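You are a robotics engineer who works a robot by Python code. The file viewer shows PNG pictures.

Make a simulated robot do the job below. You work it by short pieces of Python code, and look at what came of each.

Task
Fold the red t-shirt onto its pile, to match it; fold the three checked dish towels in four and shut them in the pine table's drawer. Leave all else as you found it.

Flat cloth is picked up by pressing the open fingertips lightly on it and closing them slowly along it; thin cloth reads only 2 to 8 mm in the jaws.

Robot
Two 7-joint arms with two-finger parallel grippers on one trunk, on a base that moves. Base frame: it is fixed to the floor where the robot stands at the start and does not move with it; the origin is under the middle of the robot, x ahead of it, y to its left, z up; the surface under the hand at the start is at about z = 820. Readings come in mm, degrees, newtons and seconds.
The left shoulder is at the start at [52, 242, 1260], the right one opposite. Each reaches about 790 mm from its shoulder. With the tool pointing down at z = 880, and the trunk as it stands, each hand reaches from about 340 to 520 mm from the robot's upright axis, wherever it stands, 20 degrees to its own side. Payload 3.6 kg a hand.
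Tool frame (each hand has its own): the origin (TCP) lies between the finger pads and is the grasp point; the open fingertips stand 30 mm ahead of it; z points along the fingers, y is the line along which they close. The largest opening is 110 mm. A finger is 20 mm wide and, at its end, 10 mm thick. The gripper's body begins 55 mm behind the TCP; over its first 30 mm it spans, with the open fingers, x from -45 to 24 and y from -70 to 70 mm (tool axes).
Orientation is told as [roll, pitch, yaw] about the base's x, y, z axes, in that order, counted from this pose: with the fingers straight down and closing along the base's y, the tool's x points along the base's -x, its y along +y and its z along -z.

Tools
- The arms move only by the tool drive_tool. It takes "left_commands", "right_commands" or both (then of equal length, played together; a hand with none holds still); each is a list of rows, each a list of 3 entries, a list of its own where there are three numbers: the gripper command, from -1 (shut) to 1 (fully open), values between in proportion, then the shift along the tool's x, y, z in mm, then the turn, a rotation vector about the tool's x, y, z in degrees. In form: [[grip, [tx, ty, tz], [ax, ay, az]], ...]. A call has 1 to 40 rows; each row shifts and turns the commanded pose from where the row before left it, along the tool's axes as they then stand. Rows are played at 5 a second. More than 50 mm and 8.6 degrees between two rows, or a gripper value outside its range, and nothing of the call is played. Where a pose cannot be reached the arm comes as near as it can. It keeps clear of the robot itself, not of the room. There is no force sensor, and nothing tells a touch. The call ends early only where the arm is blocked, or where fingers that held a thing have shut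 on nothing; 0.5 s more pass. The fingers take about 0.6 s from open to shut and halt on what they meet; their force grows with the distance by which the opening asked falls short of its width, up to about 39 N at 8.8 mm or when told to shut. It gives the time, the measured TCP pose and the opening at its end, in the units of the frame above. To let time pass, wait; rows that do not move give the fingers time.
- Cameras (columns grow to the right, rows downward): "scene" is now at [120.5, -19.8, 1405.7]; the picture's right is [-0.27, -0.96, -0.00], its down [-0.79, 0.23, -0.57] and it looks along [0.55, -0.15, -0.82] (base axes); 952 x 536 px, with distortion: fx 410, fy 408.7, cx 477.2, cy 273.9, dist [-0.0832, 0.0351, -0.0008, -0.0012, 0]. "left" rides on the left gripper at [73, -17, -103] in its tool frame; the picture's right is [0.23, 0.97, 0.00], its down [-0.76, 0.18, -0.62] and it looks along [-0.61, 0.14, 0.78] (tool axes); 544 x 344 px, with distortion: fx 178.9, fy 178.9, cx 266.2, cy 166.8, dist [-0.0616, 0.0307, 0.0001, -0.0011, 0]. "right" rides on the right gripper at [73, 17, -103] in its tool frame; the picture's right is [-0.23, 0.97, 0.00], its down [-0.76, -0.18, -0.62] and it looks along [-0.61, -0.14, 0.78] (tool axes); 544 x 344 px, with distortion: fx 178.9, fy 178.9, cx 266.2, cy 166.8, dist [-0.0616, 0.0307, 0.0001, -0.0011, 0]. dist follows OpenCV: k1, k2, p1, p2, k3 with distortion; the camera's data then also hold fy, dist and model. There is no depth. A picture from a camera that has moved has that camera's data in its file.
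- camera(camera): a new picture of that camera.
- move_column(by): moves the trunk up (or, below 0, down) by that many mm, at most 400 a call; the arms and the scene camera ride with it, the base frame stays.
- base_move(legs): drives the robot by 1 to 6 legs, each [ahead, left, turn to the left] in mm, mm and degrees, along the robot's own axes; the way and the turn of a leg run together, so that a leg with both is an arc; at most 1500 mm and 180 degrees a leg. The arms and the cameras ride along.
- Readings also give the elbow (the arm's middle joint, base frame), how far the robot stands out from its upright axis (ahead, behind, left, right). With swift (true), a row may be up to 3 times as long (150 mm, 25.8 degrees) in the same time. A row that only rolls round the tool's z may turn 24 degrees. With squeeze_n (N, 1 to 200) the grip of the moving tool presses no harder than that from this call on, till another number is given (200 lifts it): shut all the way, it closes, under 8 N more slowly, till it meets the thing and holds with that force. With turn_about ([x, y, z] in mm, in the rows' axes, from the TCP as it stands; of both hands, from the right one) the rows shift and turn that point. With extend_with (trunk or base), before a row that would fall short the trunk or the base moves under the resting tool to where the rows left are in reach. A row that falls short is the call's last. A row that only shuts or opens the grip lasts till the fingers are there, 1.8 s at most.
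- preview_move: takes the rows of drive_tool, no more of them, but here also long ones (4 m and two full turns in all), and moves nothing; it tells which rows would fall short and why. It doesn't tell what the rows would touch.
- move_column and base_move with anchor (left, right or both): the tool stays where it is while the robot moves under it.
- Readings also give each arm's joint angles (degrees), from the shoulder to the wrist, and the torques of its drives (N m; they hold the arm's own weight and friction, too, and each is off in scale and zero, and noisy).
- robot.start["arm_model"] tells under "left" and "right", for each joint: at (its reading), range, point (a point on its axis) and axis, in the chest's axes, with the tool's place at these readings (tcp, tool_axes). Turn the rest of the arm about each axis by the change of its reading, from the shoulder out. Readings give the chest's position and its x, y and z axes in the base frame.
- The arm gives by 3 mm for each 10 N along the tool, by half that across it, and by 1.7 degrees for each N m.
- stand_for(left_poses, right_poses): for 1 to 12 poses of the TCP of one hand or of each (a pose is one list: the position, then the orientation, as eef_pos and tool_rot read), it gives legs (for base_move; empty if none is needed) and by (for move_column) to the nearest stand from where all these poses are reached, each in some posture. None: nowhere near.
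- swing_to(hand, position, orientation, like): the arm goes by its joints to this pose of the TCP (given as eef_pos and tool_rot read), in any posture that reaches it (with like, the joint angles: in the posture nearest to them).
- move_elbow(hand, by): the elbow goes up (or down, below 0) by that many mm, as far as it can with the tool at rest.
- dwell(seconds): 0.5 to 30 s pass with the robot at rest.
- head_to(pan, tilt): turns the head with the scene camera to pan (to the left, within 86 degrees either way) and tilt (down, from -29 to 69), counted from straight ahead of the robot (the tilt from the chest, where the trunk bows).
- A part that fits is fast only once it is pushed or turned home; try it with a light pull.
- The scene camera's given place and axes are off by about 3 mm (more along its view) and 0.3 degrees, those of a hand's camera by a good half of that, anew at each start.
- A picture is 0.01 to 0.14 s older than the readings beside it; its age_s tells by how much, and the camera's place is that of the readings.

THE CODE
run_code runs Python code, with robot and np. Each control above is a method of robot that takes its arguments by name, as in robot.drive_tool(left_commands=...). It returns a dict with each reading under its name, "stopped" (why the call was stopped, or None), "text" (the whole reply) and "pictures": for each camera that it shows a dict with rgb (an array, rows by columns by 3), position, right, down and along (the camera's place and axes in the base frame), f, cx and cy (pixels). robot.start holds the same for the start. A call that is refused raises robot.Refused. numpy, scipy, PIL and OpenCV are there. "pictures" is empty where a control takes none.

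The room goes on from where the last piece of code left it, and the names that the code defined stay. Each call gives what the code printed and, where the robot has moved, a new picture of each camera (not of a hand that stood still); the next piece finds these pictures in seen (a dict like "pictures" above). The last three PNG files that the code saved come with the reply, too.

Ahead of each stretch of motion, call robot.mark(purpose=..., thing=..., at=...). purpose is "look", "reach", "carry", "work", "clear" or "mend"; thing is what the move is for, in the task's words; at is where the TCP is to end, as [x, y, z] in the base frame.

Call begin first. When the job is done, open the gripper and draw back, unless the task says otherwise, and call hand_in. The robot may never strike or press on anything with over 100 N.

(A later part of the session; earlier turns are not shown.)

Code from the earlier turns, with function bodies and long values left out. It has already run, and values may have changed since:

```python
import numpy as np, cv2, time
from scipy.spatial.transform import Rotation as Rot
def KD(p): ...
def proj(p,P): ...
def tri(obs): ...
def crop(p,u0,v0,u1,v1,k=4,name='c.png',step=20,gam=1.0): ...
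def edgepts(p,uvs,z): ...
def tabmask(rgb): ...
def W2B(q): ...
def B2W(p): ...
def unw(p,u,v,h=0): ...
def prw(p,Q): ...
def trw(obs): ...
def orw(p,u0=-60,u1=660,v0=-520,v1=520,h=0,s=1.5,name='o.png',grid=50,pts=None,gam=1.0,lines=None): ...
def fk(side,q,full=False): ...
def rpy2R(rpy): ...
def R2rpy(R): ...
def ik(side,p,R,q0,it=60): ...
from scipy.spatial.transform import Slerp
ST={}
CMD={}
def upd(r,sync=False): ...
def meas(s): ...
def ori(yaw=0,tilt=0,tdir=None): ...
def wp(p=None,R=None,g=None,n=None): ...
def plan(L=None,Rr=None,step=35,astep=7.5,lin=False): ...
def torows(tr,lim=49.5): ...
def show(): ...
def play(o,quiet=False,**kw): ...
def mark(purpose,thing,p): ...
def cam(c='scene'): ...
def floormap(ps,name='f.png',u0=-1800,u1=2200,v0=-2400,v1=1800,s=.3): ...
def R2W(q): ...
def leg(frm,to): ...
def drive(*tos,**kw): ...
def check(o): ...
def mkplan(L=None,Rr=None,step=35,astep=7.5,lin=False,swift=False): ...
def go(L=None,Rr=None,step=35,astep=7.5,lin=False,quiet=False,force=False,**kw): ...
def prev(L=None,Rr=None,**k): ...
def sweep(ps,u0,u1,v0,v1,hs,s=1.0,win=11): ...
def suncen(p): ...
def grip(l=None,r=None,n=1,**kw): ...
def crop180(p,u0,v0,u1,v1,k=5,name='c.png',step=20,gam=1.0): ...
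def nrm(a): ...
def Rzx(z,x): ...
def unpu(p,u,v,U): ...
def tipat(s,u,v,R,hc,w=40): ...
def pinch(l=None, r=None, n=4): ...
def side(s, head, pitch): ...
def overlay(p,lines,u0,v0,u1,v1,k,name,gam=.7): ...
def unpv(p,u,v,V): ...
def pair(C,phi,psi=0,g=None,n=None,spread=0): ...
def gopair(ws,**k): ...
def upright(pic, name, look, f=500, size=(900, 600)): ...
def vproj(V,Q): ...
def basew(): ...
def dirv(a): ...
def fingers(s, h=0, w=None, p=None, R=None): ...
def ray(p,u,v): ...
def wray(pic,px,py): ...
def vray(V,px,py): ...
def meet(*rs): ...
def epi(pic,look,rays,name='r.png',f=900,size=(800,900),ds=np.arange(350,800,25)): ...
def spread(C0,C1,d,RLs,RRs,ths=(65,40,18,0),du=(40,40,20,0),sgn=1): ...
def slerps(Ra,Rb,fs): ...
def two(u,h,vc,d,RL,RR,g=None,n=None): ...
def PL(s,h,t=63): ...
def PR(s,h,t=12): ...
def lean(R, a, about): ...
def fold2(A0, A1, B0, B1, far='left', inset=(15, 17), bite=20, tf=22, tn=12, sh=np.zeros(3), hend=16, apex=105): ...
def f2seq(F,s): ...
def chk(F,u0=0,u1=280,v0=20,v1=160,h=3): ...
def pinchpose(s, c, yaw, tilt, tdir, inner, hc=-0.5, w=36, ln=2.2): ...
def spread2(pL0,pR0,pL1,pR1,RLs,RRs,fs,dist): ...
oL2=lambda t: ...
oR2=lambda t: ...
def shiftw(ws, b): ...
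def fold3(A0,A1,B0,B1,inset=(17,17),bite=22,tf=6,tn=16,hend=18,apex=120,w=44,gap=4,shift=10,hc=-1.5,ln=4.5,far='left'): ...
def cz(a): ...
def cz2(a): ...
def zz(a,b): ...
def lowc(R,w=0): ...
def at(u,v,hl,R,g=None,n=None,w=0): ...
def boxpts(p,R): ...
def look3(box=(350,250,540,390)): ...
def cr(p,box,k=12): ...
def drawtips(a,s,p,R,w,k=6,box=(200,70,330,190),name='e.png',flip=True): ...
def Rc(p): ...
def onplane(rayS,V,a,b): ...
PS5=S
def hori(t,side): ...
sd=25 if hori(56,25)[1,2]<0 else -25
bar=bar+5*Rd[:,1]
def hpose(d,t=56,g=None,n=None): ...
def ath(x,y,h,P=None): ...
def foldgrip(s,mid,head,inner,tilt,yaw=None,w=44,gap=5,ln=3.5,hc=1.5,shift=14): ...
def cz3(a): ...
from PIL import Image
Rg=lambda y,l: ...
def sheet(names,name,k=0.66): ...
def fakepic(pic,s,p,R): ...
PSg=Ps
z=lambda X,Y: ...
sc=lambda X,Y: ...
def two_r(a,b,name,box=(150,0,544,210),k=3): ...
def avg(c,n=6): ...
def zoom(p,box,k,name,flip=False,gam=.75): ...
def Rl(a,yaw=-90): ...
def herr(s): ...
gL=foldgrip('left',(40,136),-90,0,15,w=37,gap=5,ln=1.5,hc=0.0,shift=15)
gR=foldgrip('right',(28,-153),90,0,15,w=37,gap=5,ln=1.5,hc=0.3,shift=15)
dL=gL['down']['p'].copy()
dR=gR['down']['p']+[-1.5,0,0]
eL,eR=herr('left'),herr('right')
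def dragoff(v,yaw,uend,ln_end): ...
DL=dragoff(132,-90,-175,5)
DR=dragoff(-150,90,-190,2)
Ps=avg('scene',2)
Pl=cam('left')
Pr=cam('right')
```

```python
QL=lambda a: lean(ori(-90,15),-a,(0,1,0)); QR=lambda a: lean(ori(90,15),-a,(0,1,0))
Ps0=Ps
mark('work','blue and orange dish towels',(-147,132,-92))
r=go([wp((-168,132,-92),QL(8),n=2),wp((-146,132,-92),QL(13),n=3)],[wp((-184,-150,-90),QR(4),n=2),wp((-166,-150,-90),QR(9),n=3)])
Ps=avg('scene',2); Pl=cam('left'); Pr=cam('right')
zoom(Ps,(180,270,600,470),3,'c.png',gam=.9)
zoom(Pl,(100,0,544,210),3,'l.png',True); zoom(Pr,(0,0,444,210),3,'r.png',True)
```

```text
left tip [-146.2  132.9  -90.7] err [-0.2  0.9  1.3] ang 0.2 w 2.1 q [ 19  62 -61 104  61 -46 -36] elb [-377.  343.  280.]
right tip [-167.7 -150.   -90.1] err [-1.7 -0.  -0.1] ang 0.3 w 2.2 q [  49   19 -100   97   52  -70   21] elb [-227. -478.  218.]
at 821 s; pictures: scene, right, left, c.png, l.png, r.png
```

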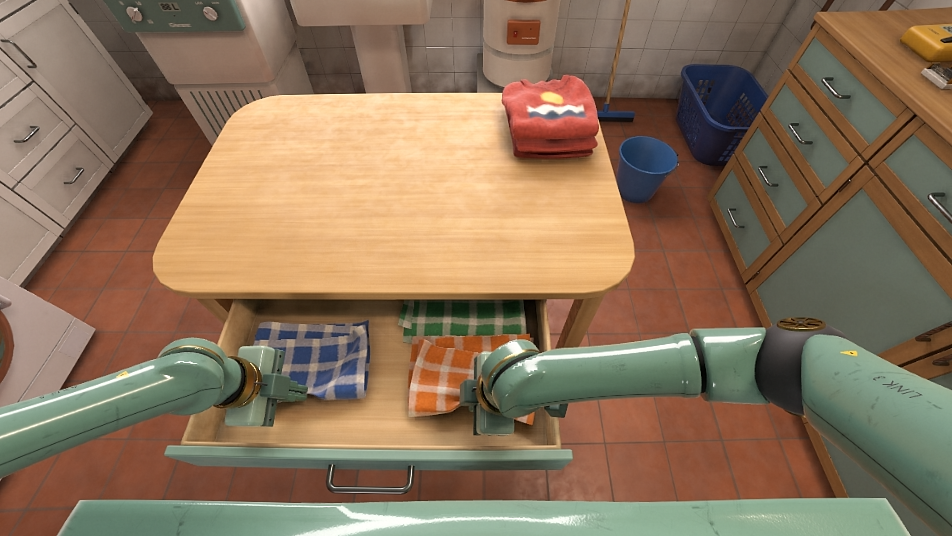

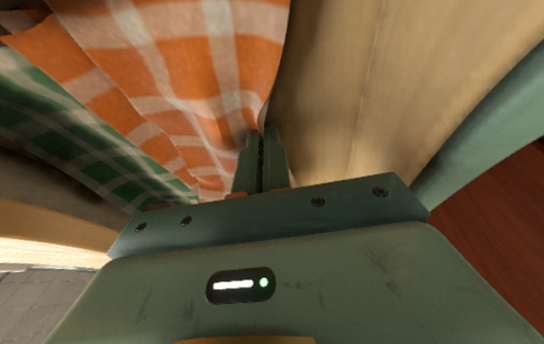

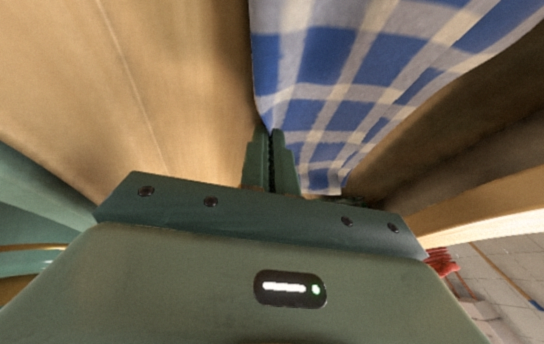

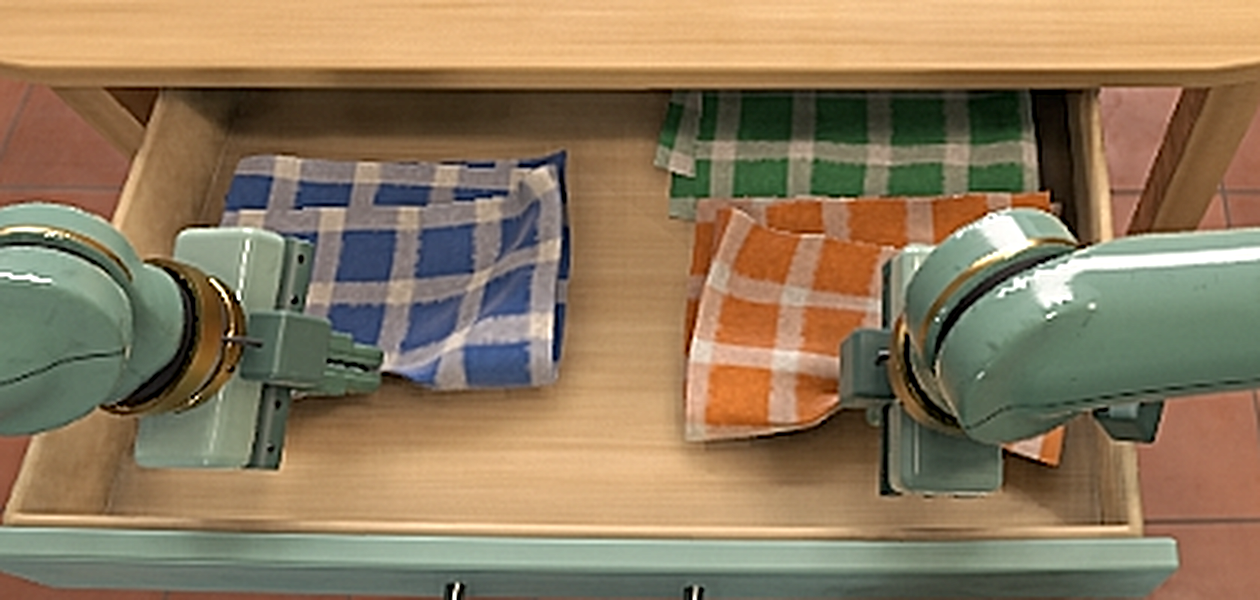

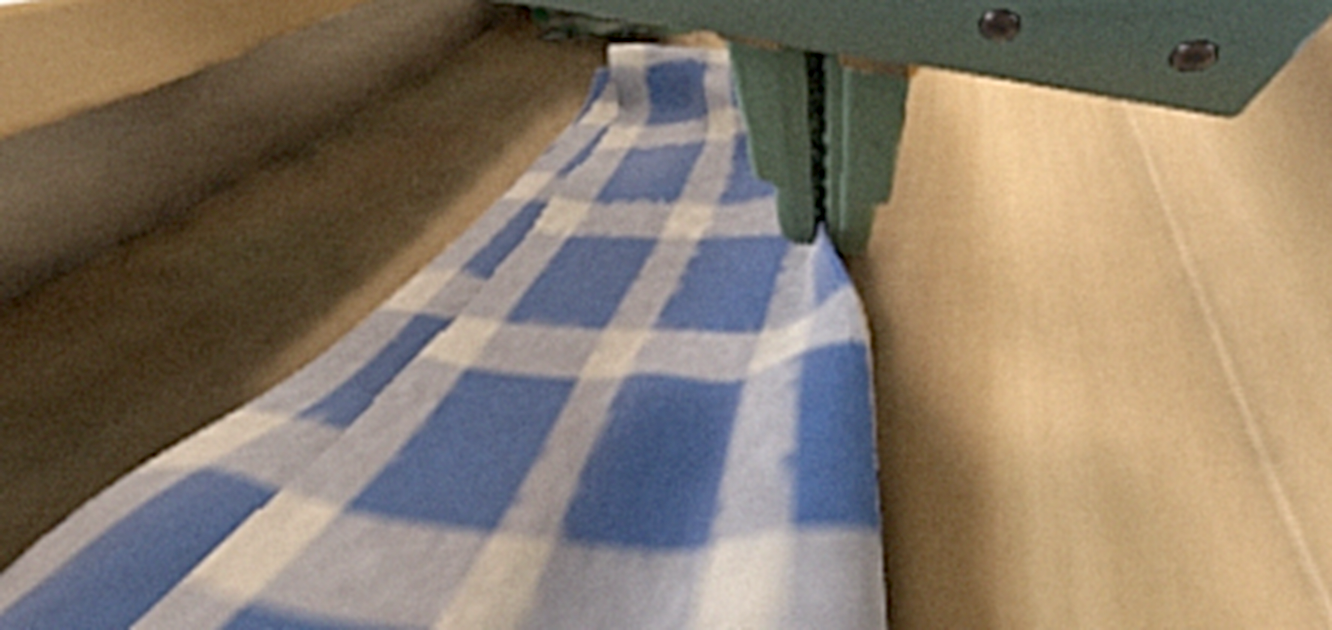

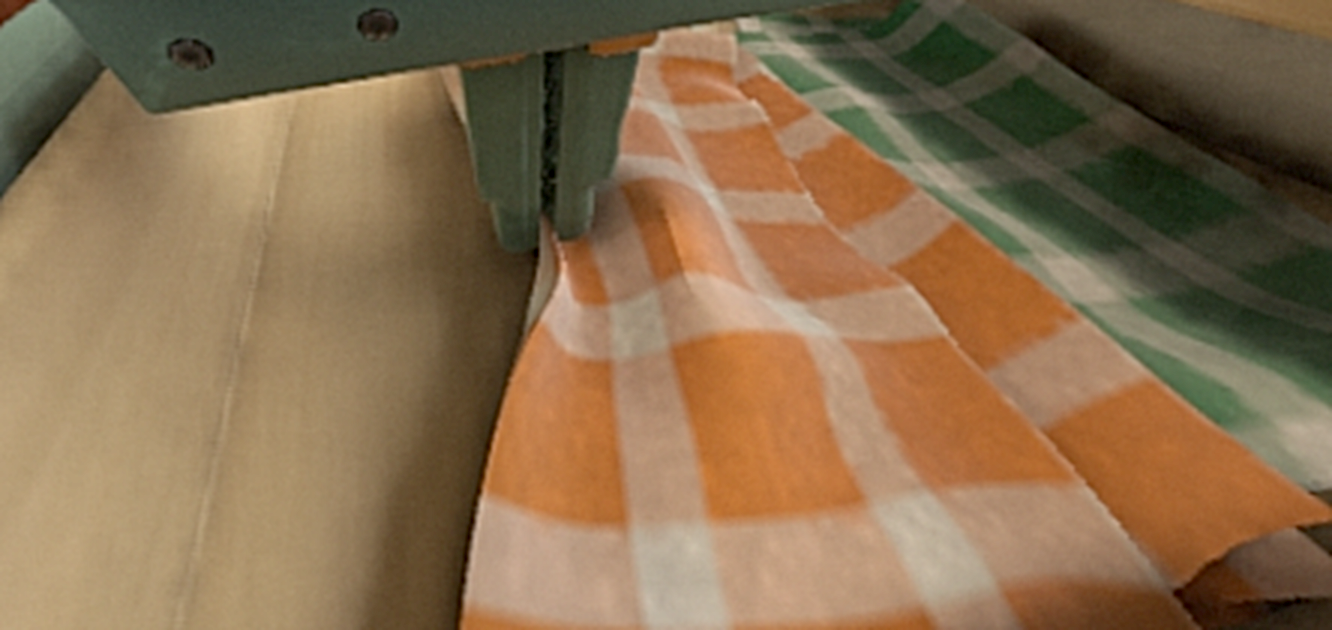

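```python
WL=[wp((-152,132,-88),QL(12),n=3),wp((-162,132,-86),g=24,n=3),wp((-168,134,-55),QL(8),n=2),wp((-140,200,30),ori(-75,15),g=30),wp((-110,290,80),ori(-60,15))]
WR=[wp((-190,-150,-86),QR(2),n=3),wp((-198,-150,-84),g=20,n=3),wp((-199,-152,-52),QR(2),n=2),wp((-165,-240,30),ori(70,15),g=30),wp((-130,-350,90),ori(45,15))]
mark('clear','blue and orange dish towels',WL[-1]['p'])
r=go(WL,WR,step=40)
Ps=avg('scene',4); Pl=avg('left',3); Pr=avg('right',3)
_=orw(Ps,-230,40,0,280,h=-99,s=4,name='p.png')
_=orw(Ps,-240,40,-285,-5,h=-99,s=4,name='o.png')
```

```text
left tip [-109.9  291.6   81.8] err [0.1 1.6 1.8] ang 0.3 w 30.4 q [ 32  87 -52 103 112 -66 -32] elb [-398.  389.  414.]
right tip [-131.4 -350.3   90.9] err [-1.4 -0.3  0.9] ang 0.1 w 30.4 q [ 65  59 -87 132  79 -84  55] elb [-276. -658.  348.]
at 824 s; pictures: scene, right, left, p.png, o.png
```

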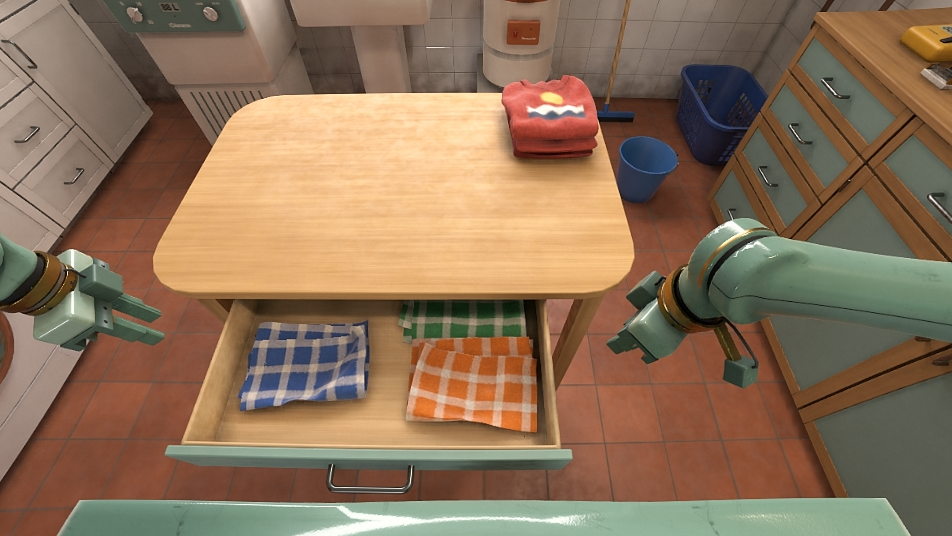

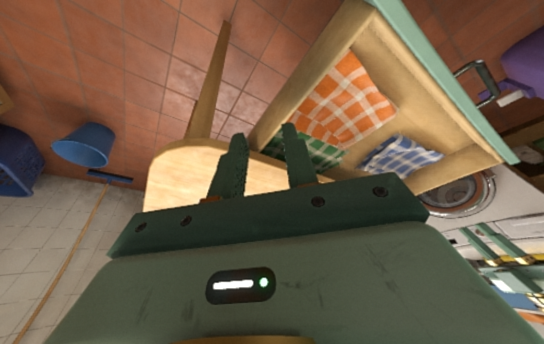

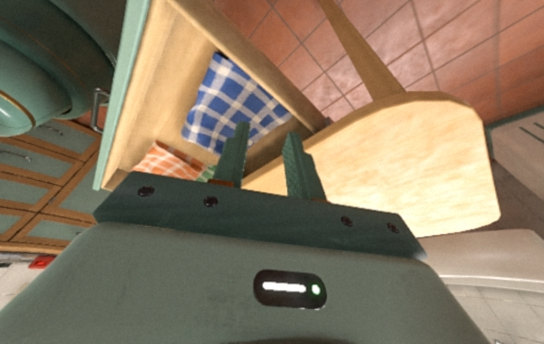

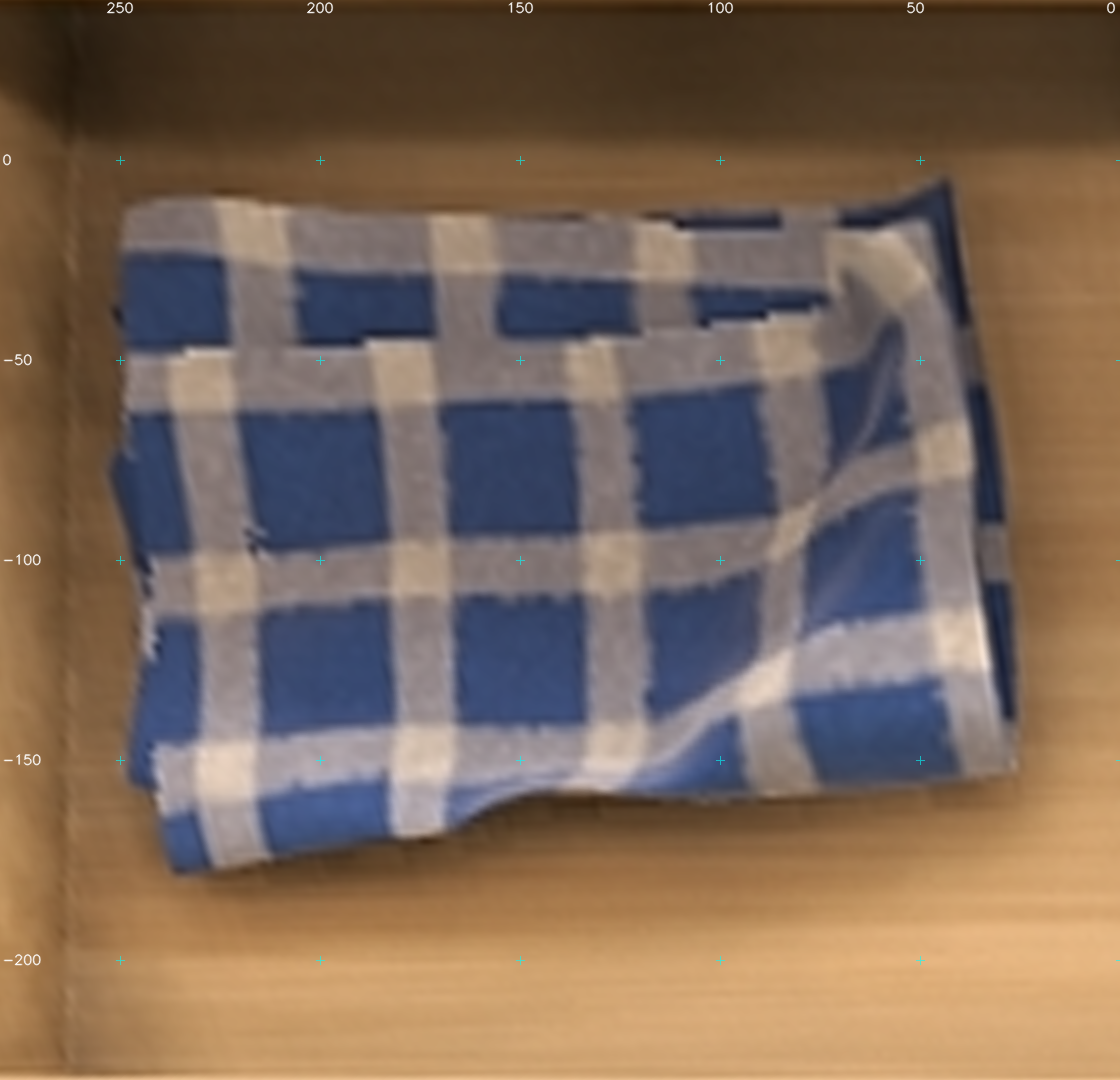

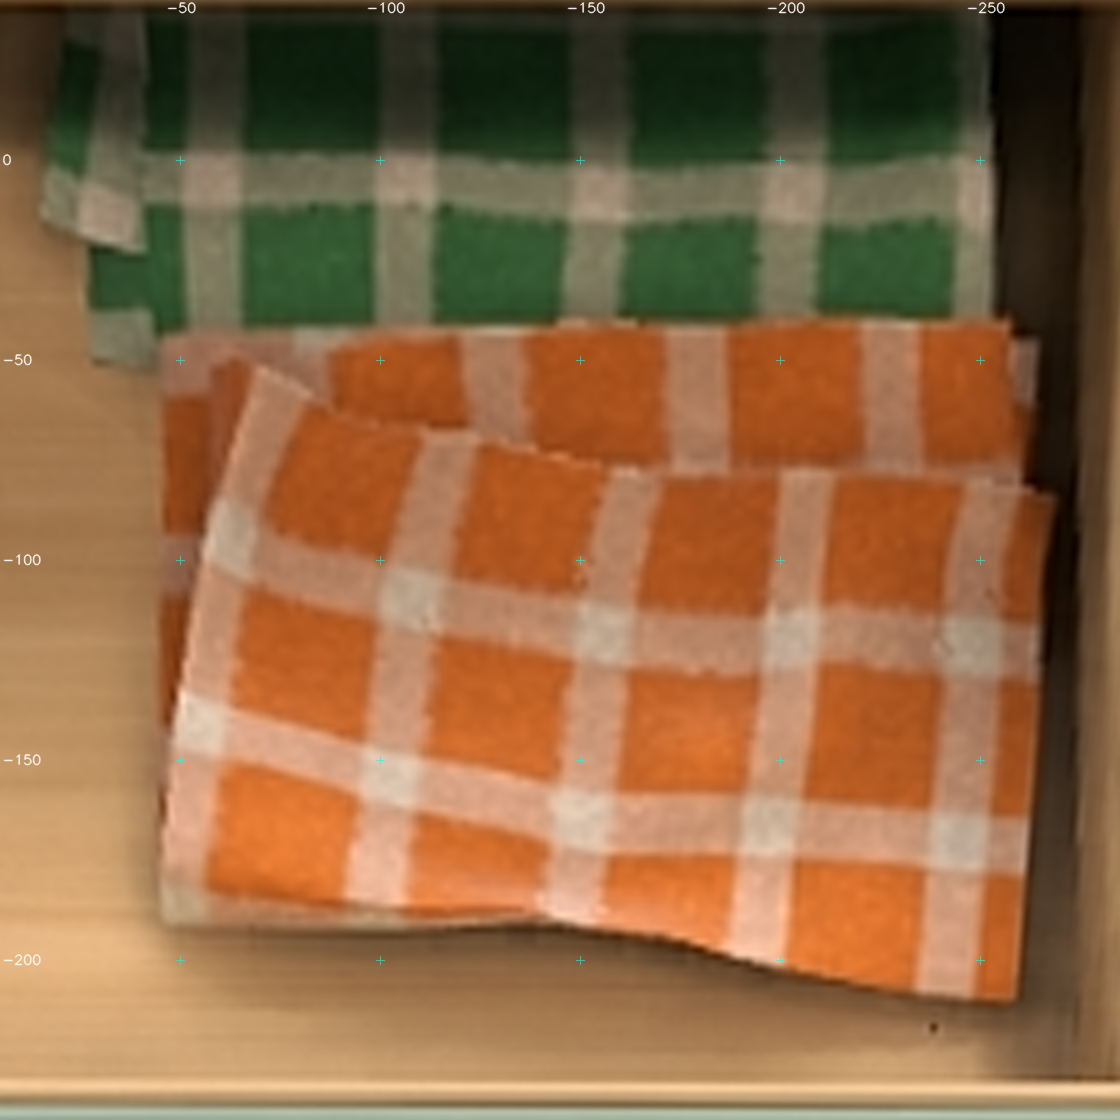

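```python
zoom(Ps,(300,440,440,510),8,'c.png',gam=1)
zoom(Ps,(490,400,570,460),10,'d.png',gam=1)
zoom(Pr,(270,30,470,200),5,'r.png',True)
print('bar',bar,'sd',sd, hpose(283,37))
def barrow(P):
    col=P['rgb'][484:503,350:392].astype(float); g=col[...,0]-col[...,2]; prof=g.mean(1); w=np.clip(prof.max()-prof-8,0,None); return 484+(w*np.arange(len(w))).sum()/w.sum()
for P in (PSg,Ps):
    y=barrow(P); print(y,ath(371,y,-79.5,P))
print(basew())
```

```text
bar [ -9.2  -8.  -75.4] sd -25 {'p': array([-282.4,  -15.6,  -88.4]), 'R': array([[ 0.3,  0.8,  0.5],
       [ 0.9,  0. , -0.4],
       [-0.3,  0.6, -0.7]]), 'g': None, 'n': None}
493.71297749869177 [-303.1   -8.1  -79.5]
491.495218235421 [-300.4   -7.3  -79.5]
(np.float64(-484.59823087963684), np.float64(-160.86975153222573), np.float64(-0.19999999999998863))
at 824 s; pictures: c.png, d.png, r.png
```

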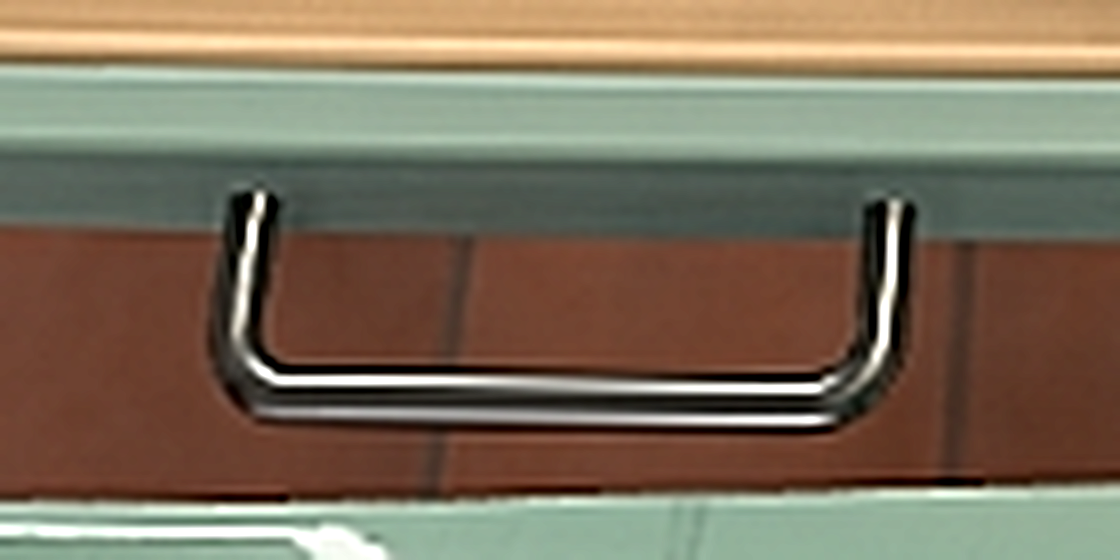

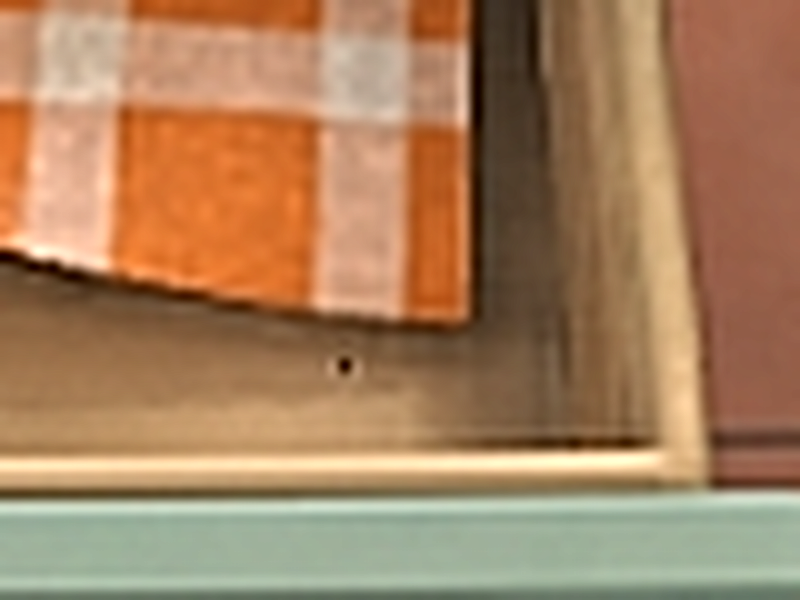

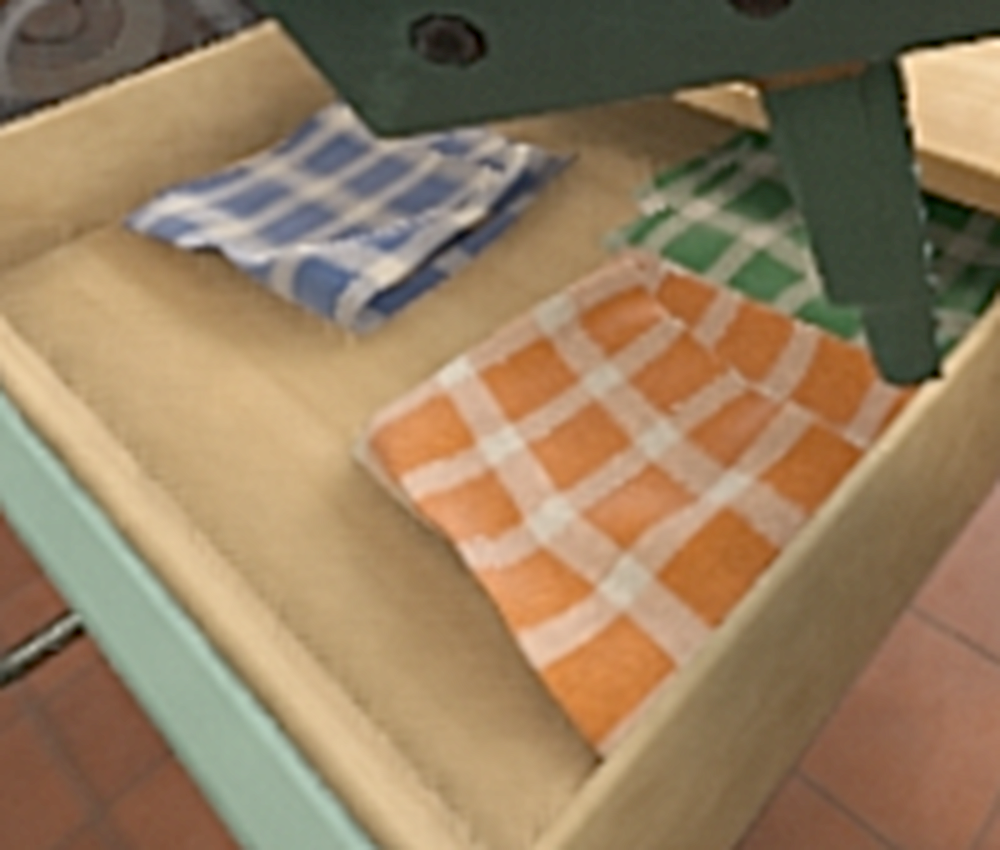

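```python
px=prw(Ps,np.array([[-22,52,-99.]]))[0]; print(px,meet(wray(Ps,*px),wray(Pr,364.5,169.5)))
h0=hpose(284,37); z_=h0['R'][:,2]
appr=[wp((-205,170,35),None,g=26),wp((-285,45,-8),h0['R']),wp(h0['p']-42*z_,h0['R'],n=2),wp(h0['p'],h0['R'],n=3)]
appr[0]['R']=Slerp([0,1],Rot.from_matrix([CMD['left']['R'],h0['R']]))(0.55).as_matrix()
stroke=[hpose(200,42),hpose(100,50),hpose(12,56),hpose(0,56)]
prev(appr+stroke,step=35)
o=mkplan(appr,None,35,7.5)
for p_,R_ in zip(*o['left'][:2]):
    B=boxpts(p_,R_); print(p_.round(0),'box low',B[np.argmin(B[:,2])].round(0),'box far',B[np.argmax(B[:,0])].round(0),'cam',(p_+R_@np.array([73,-17,-133])).round(0))
```

```text
[361.2 327.8] (array([-39.7,  42. , -67.2]), array([1.7, 1.7]))
25 rows: every row is in reach
[-110.  290.   80.] box low [-193.  294.  156.] box far [-39. 306. 174.] cam [-177.  372.  190.]
[-130.  266.   71.] box low [-218.  276.  140.] box far [-65. 279. 170.] cam [-200.  353.  175.]
[-150.  243.   62.] box low [-242.  258.  125.] box far [-92. 251. 165.] cam [-222.  333.  161.]
[-169.  219.   53.] box low [-265.  239.  109.] box far [-118.  223.  160.] cam [-242.  314.  147.]
[-187.  194.   44.] box low [-285.  221.   92.] box far [-144.  196.  155.] cam [-262.  294.  132.]
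[-205.  170.   35.] box low [-305.  203.   76.] box far [-170.  170.  149.] cam [-279.  274.  118.]
[-222.  145.   27.] box low [-323.  183.   62.] box far [-195.  143.  143.] cam [-296.  253.  106.]
[-240.  119.   20.] box low [-340.  162.   49.] box far [-216.  180.  112.] cam [-313.  231.   94.]
[-256.   94.   13.] box low [-356.  141.   36.] box far [-235.  153.  106.] cam [-328.  209.   83.]
[-272.   69.    4.] box low [-370.  121.   21.] box far [-253.  127.   98.] cam [-341.  188.   69.]
[-285.   45.   -8.] box low [-381.  103.    3.] box far [-269.  103.   88.] cam [-353.  167.   53.]
[-299.   20.  -33.] box low [-395.   78.  -21.] box far [-283.   78.   63.] cam [-366.  143.   29.]
[-306.    2.  -58.] box low [-402.   60.  -47.] box far [-291.   60.   38.] cam [-374.  125.    3.]
[-304.   -7.  -72.] box low [-401.   51.  -61.] box far [-289.   51.   23.] cam [-372.  116.  -11.]
[-298.  -13.  -83.] box low [-394.   45.  -72.] box far [-282.   45.   12.] cam [-365.  109.  -22.]
[-283.  -16.  -88.] box low [-380.   42.  -77.] box far [-268.   42.    7.] cam [-351.  107.  -27.]
at 824 s; pictures: scene
```

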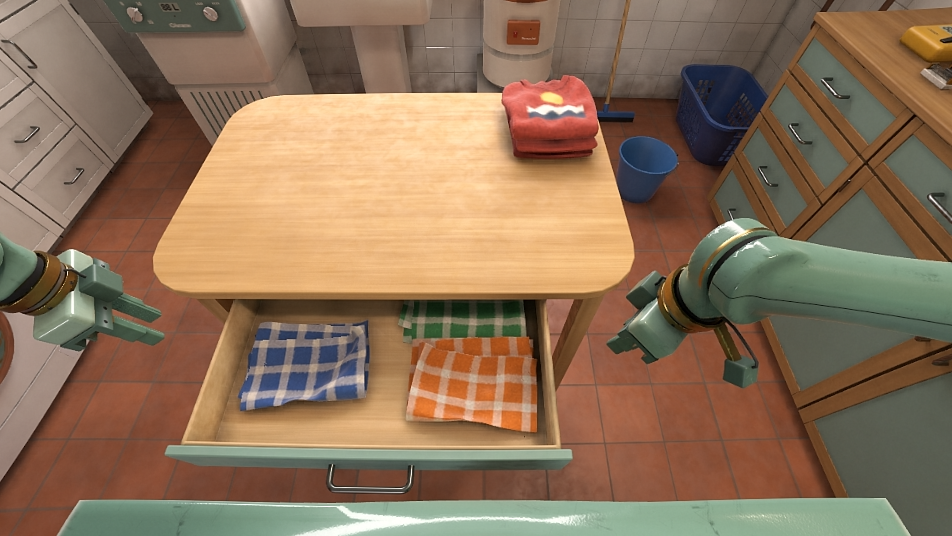

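```python
mark('reach',"pine table's drawer",h0['p'])
r=go(appr[:3],step=38)
Pl=avg('left',2); drawtips(Pl,'left',h0['p'],h0['R'],26,k=5,box=(150,10,390,190),name='l.png')
b=bar+[-284,0,0]; print(prw(Pl,np.array([b+[0,40,0],b,b+[0,-40,0]])))
im=cv2.resize(Pl['rgb'][10:190,150:390],None,fx=5,fy=5,interpolation=cv2.INTER_CUBIC).copy()
for q in prw(Pl,np.array([b+[0,k_,0] for k_ in range(-40,41,10)])): cv2.circle(im,(int((q[0]-149.5)*5),int((q[1]-9.5)*5)),4,(255,0,255),1)
Image.fromarray((255*(im[::-1,::-1]/255.)**.7).astype(np.uint8)).save('e.png')
```

```text
left tip [-307.8    3.4  -57. ] err [-1.5  1.3  1. ] ang 0.1 w 27.4 q [  7  61 -91 123 -36 -52  38] elb [-426.  337.  263.]
right tip [-131.4 -350.2   90.3] err [-1.4 -0.2  0.3] ang 0.3 w 30.4 q [ 64  59 -87 132  79 -84  55] elb [-275. -657.  348.]
[[277.   92.1]
 [266.4 124.8]
 [259.3 146.7]]
at 828 s; pictures: scene, left, l.png, e.png
```

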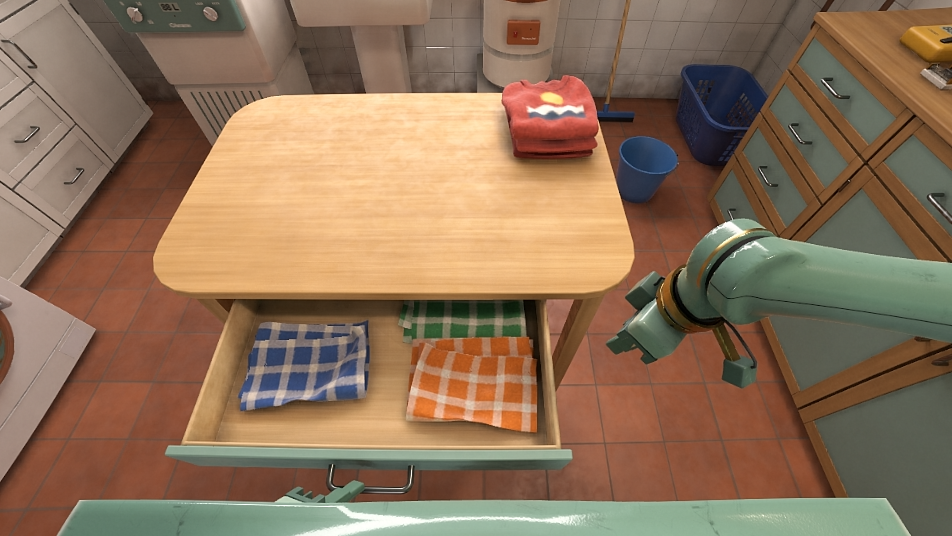

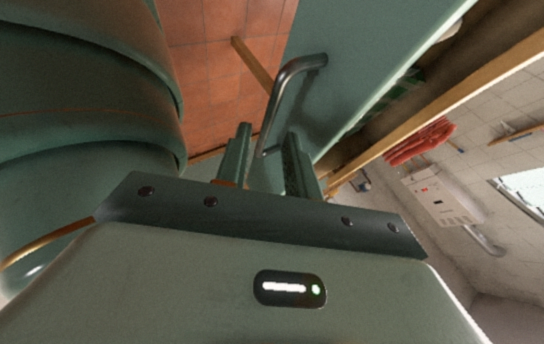

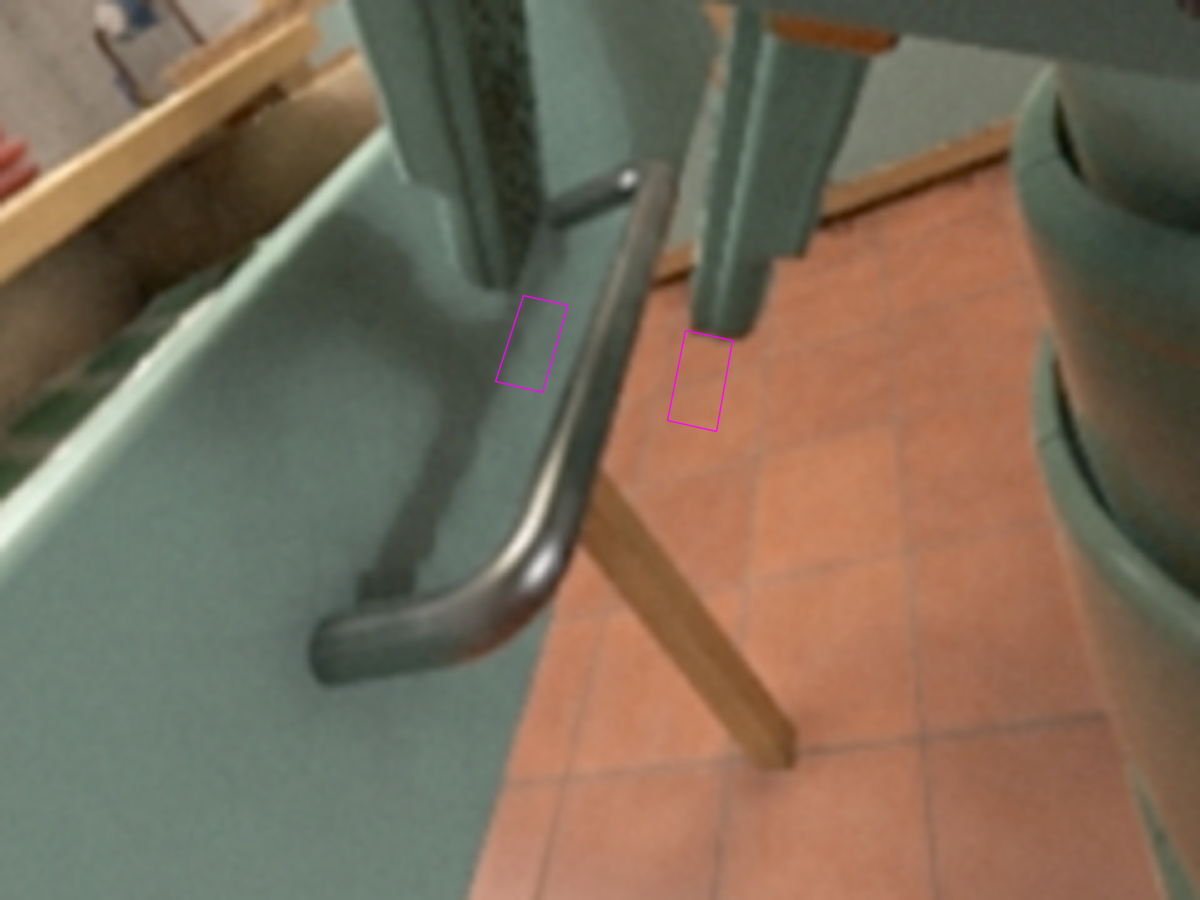

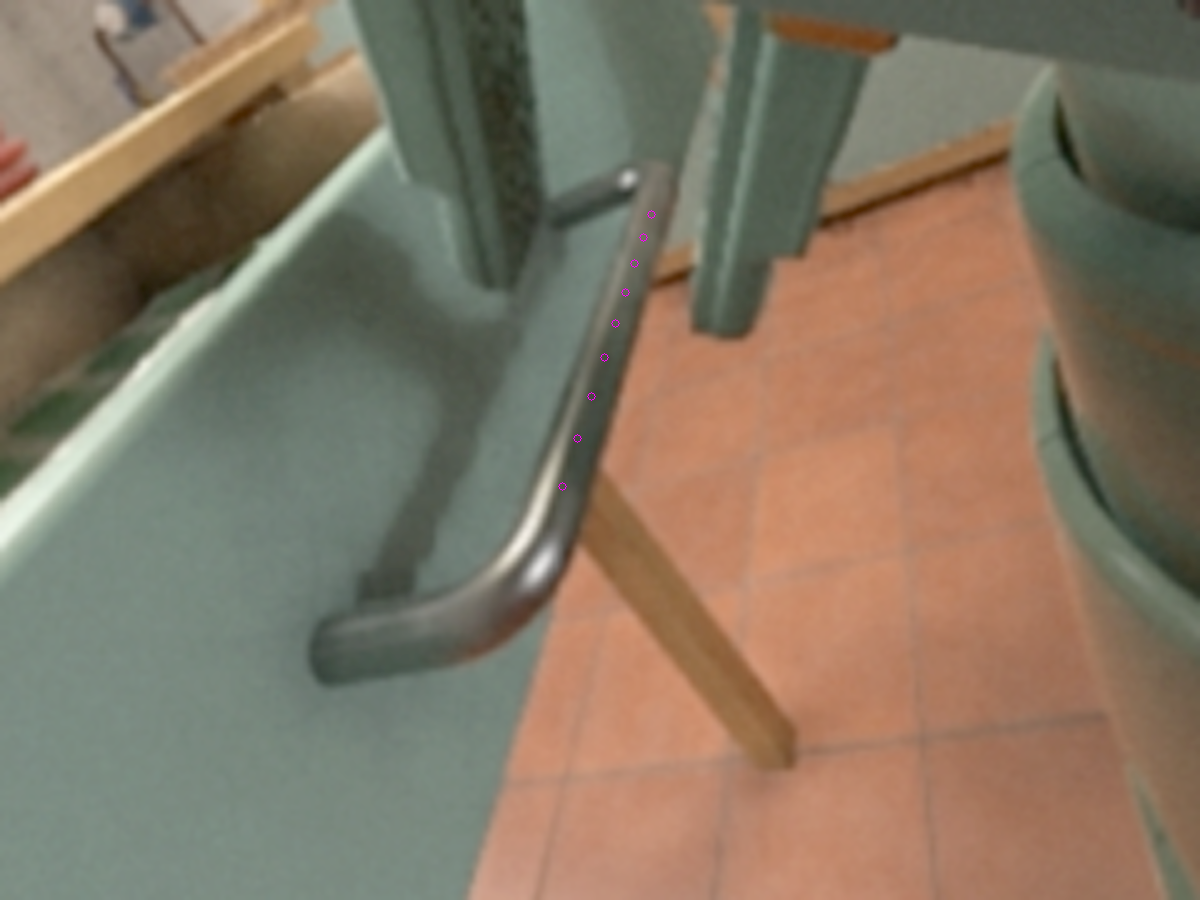

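```python
r=go([wp(h0['p']+[0.8,0,-0.5],n=3),wp(g=0,n=3)],lin=True)
if ST['left_width']>4:
    mark('work',"pine table's drawer",hpose(0,56)['p'])
    r=go([hpose(270,38,n=2),hpose(200,42,n=3),hpose(100,50,n=4),hpose(30,55,n=3),hpose(14,56,n=2)])
    p_,R_=meas('left'); print('d now',bar[0]-(p_-18*R_[:,2])[0])
Ps=avg('scene',2); Pl=avg('left',2); zoom(Pl,(100,0,544,230),3,'l.png',True)
```

```text
left tip [-283.4  -14.1  -88.2] err [-0.8  1.5  0.7] ang 0.4 w 9.8 q [ 10  54 -90 115 -34 -49  36] elb [-416.  316.  237.]
right tip [-131.4 -350.1   90.5] err [-1.4 -0.1  0.5] ang 0.3 w 30.4 q [ 64  59 -87 132  79 -84  55] elb [-275. -657.  348.]
left tip [-18.  -15.5 -83.3] err [-8.3  0.1  1.1] ang 1.0 w 9.8 q [ 30  40 -80  85 -46 -26  39] elb [-319.  259.  210.]
right tip [-132.4 -349.9   90.9] err [-2.4  0.1  0.9] ang 0.3 w 30.4 q [ 65  59 -87 132  80 -84  55] elb [-275. -657.  348.]
d now 22.19069245642598
at 833 s; pictures: scene, left, l.png
```

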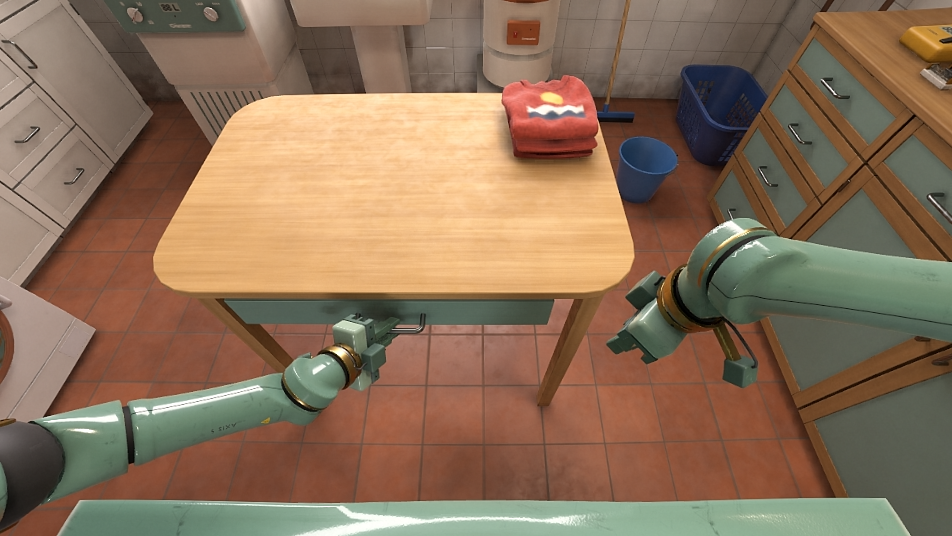

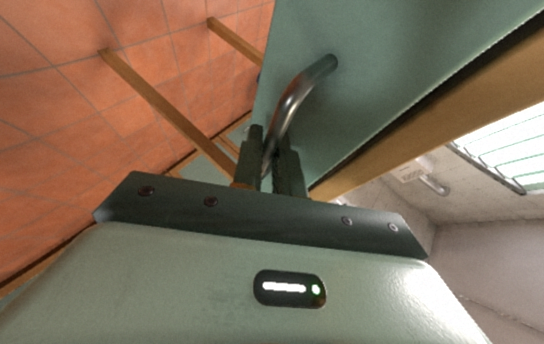

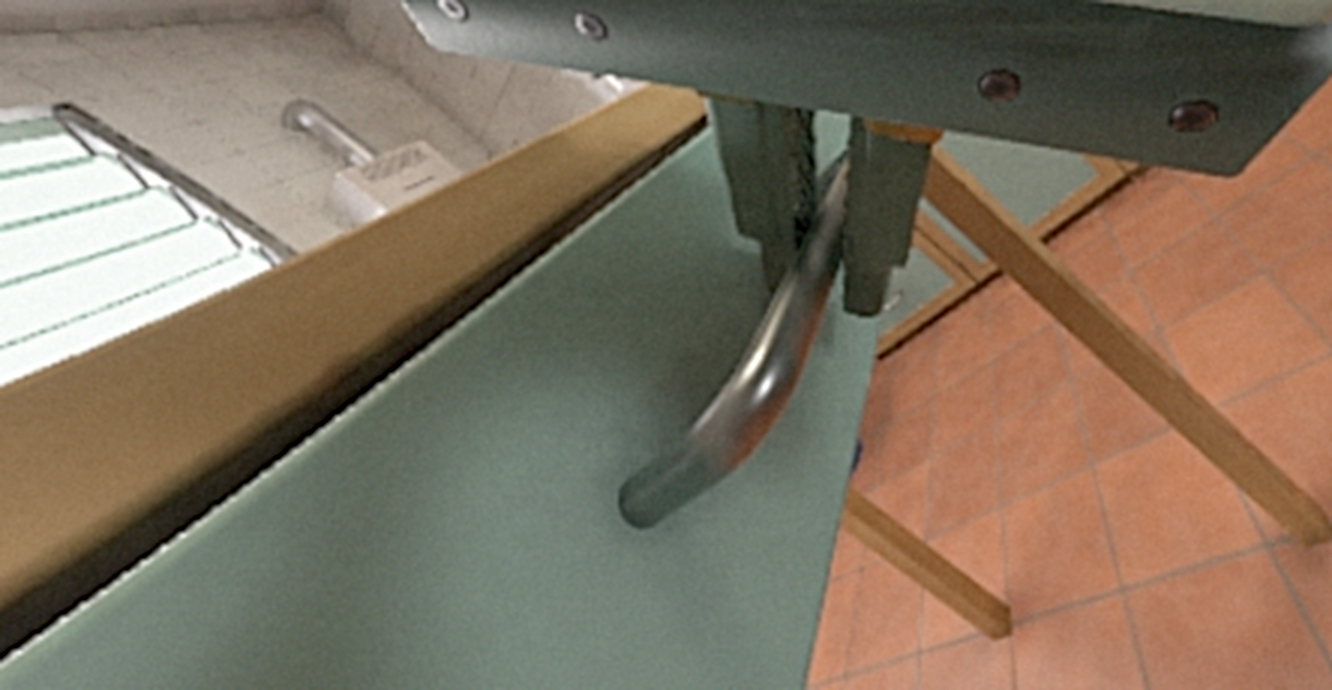

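```python
def dnow():
    p_,R_=meas('left'); return bar[0]-(p_-18*R_[:,2])[0]
r=go([hpose(-6,56,n=3)],quiet=True); d1=dnow(); print(d1,d1+6)
if d1+6<11:
    r=go([hpose(-11.5,56,n=2)],quiet=True); d2=dnow(); print(d2,d2+11.5)
show()
Ps=avg('scene',3); Pl=avg('left',2); zoom(Pl,(100,0,544,230),3,'l.png',True)
zoom(Ps,(190,270,620,350),3,'c.png',gam=.8); zoom(PS5,(60,350,490,430),3,'d.png',gam=.8)
```

```text
2.105502984357006 8.105502984357006
2.105502984357006 13.605502984357006
left tip [  2.1 -15.5 -83.3] err [-13.8   0.1   1.2] ang 1.0 w 9.8 q [ 32  38 -79  81 -46 -23  39] elb [-310.  250.  209.]
right tip [-133.9 -350.1   91.4] err [-3.9 -0.1  1.4] ang 0.3 w 30.4 q [ 65  59 -87 132  80 -84  55] elb [-275. -657.  348.]
at 835 s; pictures: scene, left, l.png, c.png, d.png
```

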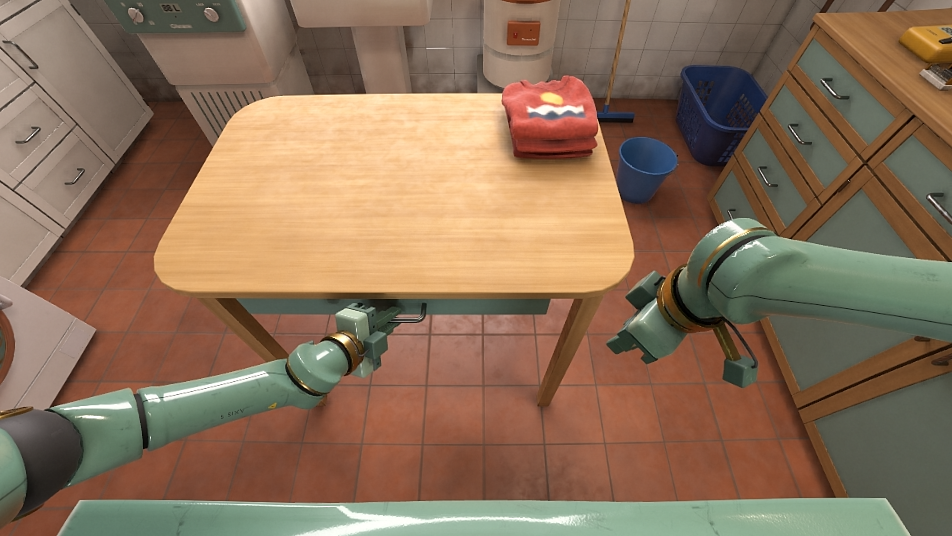

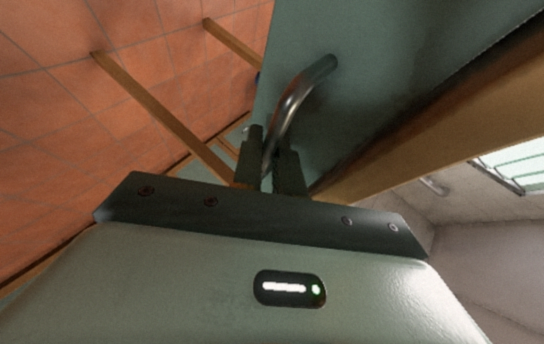

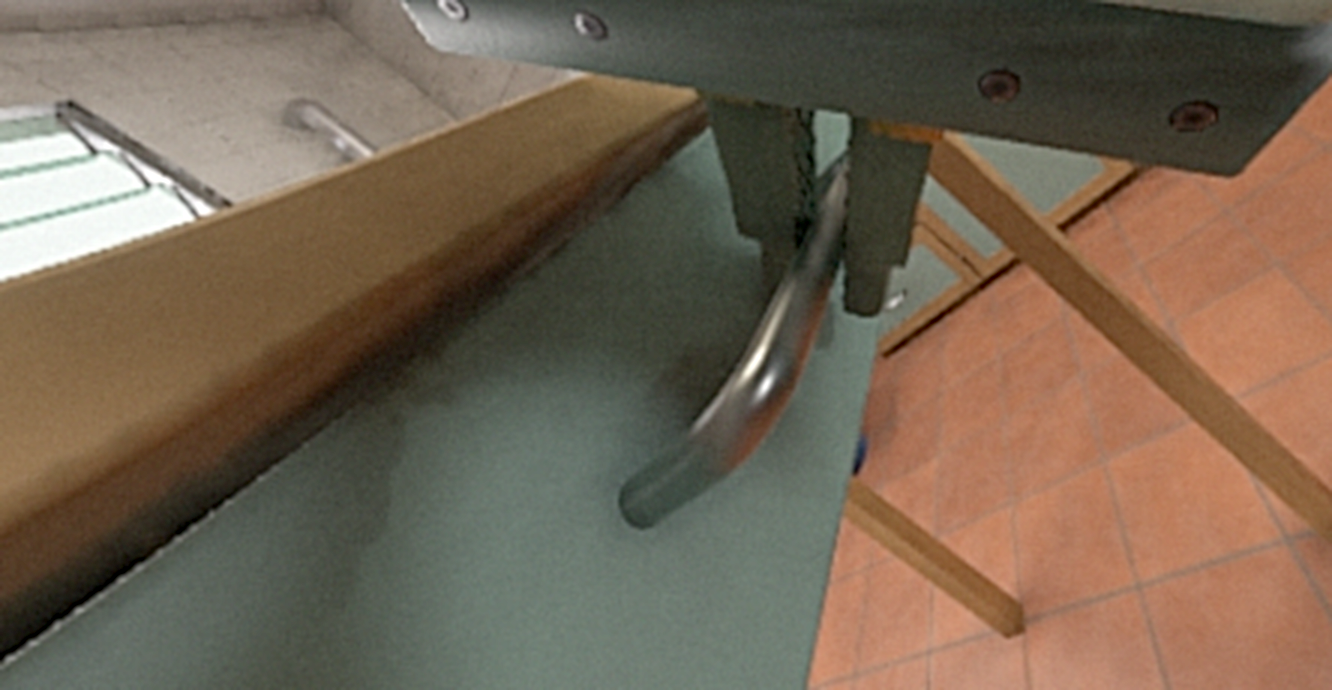

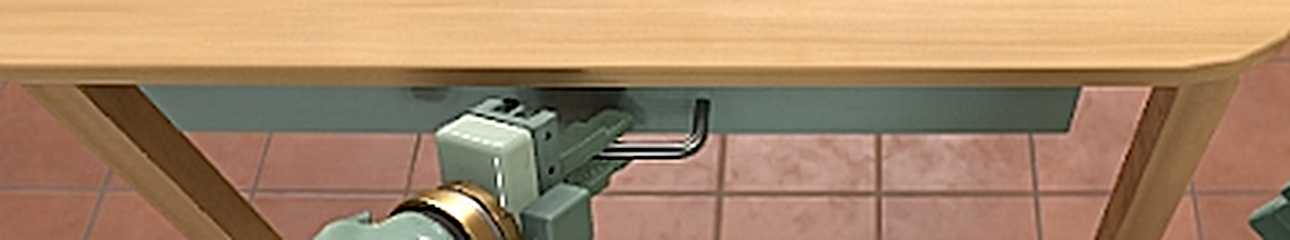

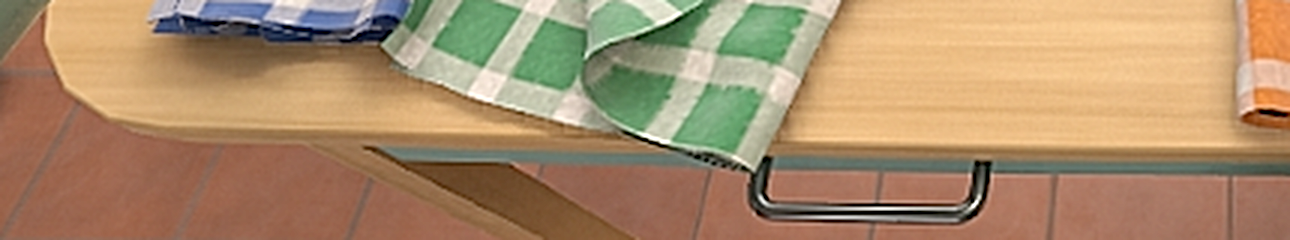

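```python
h1=hpose(0.5,56); z_=h1['R'][:,2]
mark('clear',"pine table's drawer",(-150,130,10))
r=go([wp(h1['p'],h1['R'],n=2),wp(g=26,n=3),wp(h1['p']-48*z_,n=3),wp((-150,130,0),g=60)],lin=True)
Ps=avg('scene',4); Pl=avg('left',2)
zoom(Ps,(330,285,470,340),8,'c.png',gam=.8)
zoom(Ps,(470,55,630,180),7,'d.png',gam=1)
_=orw(Ps,-60,60,-100,100,h=-79.5,s=5,name='o.png',grid=20); A_=np.array(Image.open('o.png'))
_=orw(PS5,-60,60,-100,100,h=-79.5,s=5,name='o.png',grid=20); B_=np.array(Image.open('o.png'))
Image.fromarray(np.vstack([A_,B_])).save('o.png')
```

```text
left tip [-151.2  131.2    1.2] err [-1.2  1.2  1.2] ang 0.1 w 60.3 q [ 10  76 -74 114 -71 -35  67] elb [-415.  376.  339.]
right tip [-131.5 -350.2   90.6] err [-1.5 -0.2  0.6] ang 0.2 w 30.4 q [ 65  59 -87 132  80 -84  55] elb [-275. -658.  348.]
at 838 s; pictures: scene, left, c.png, d.png, o.png
```

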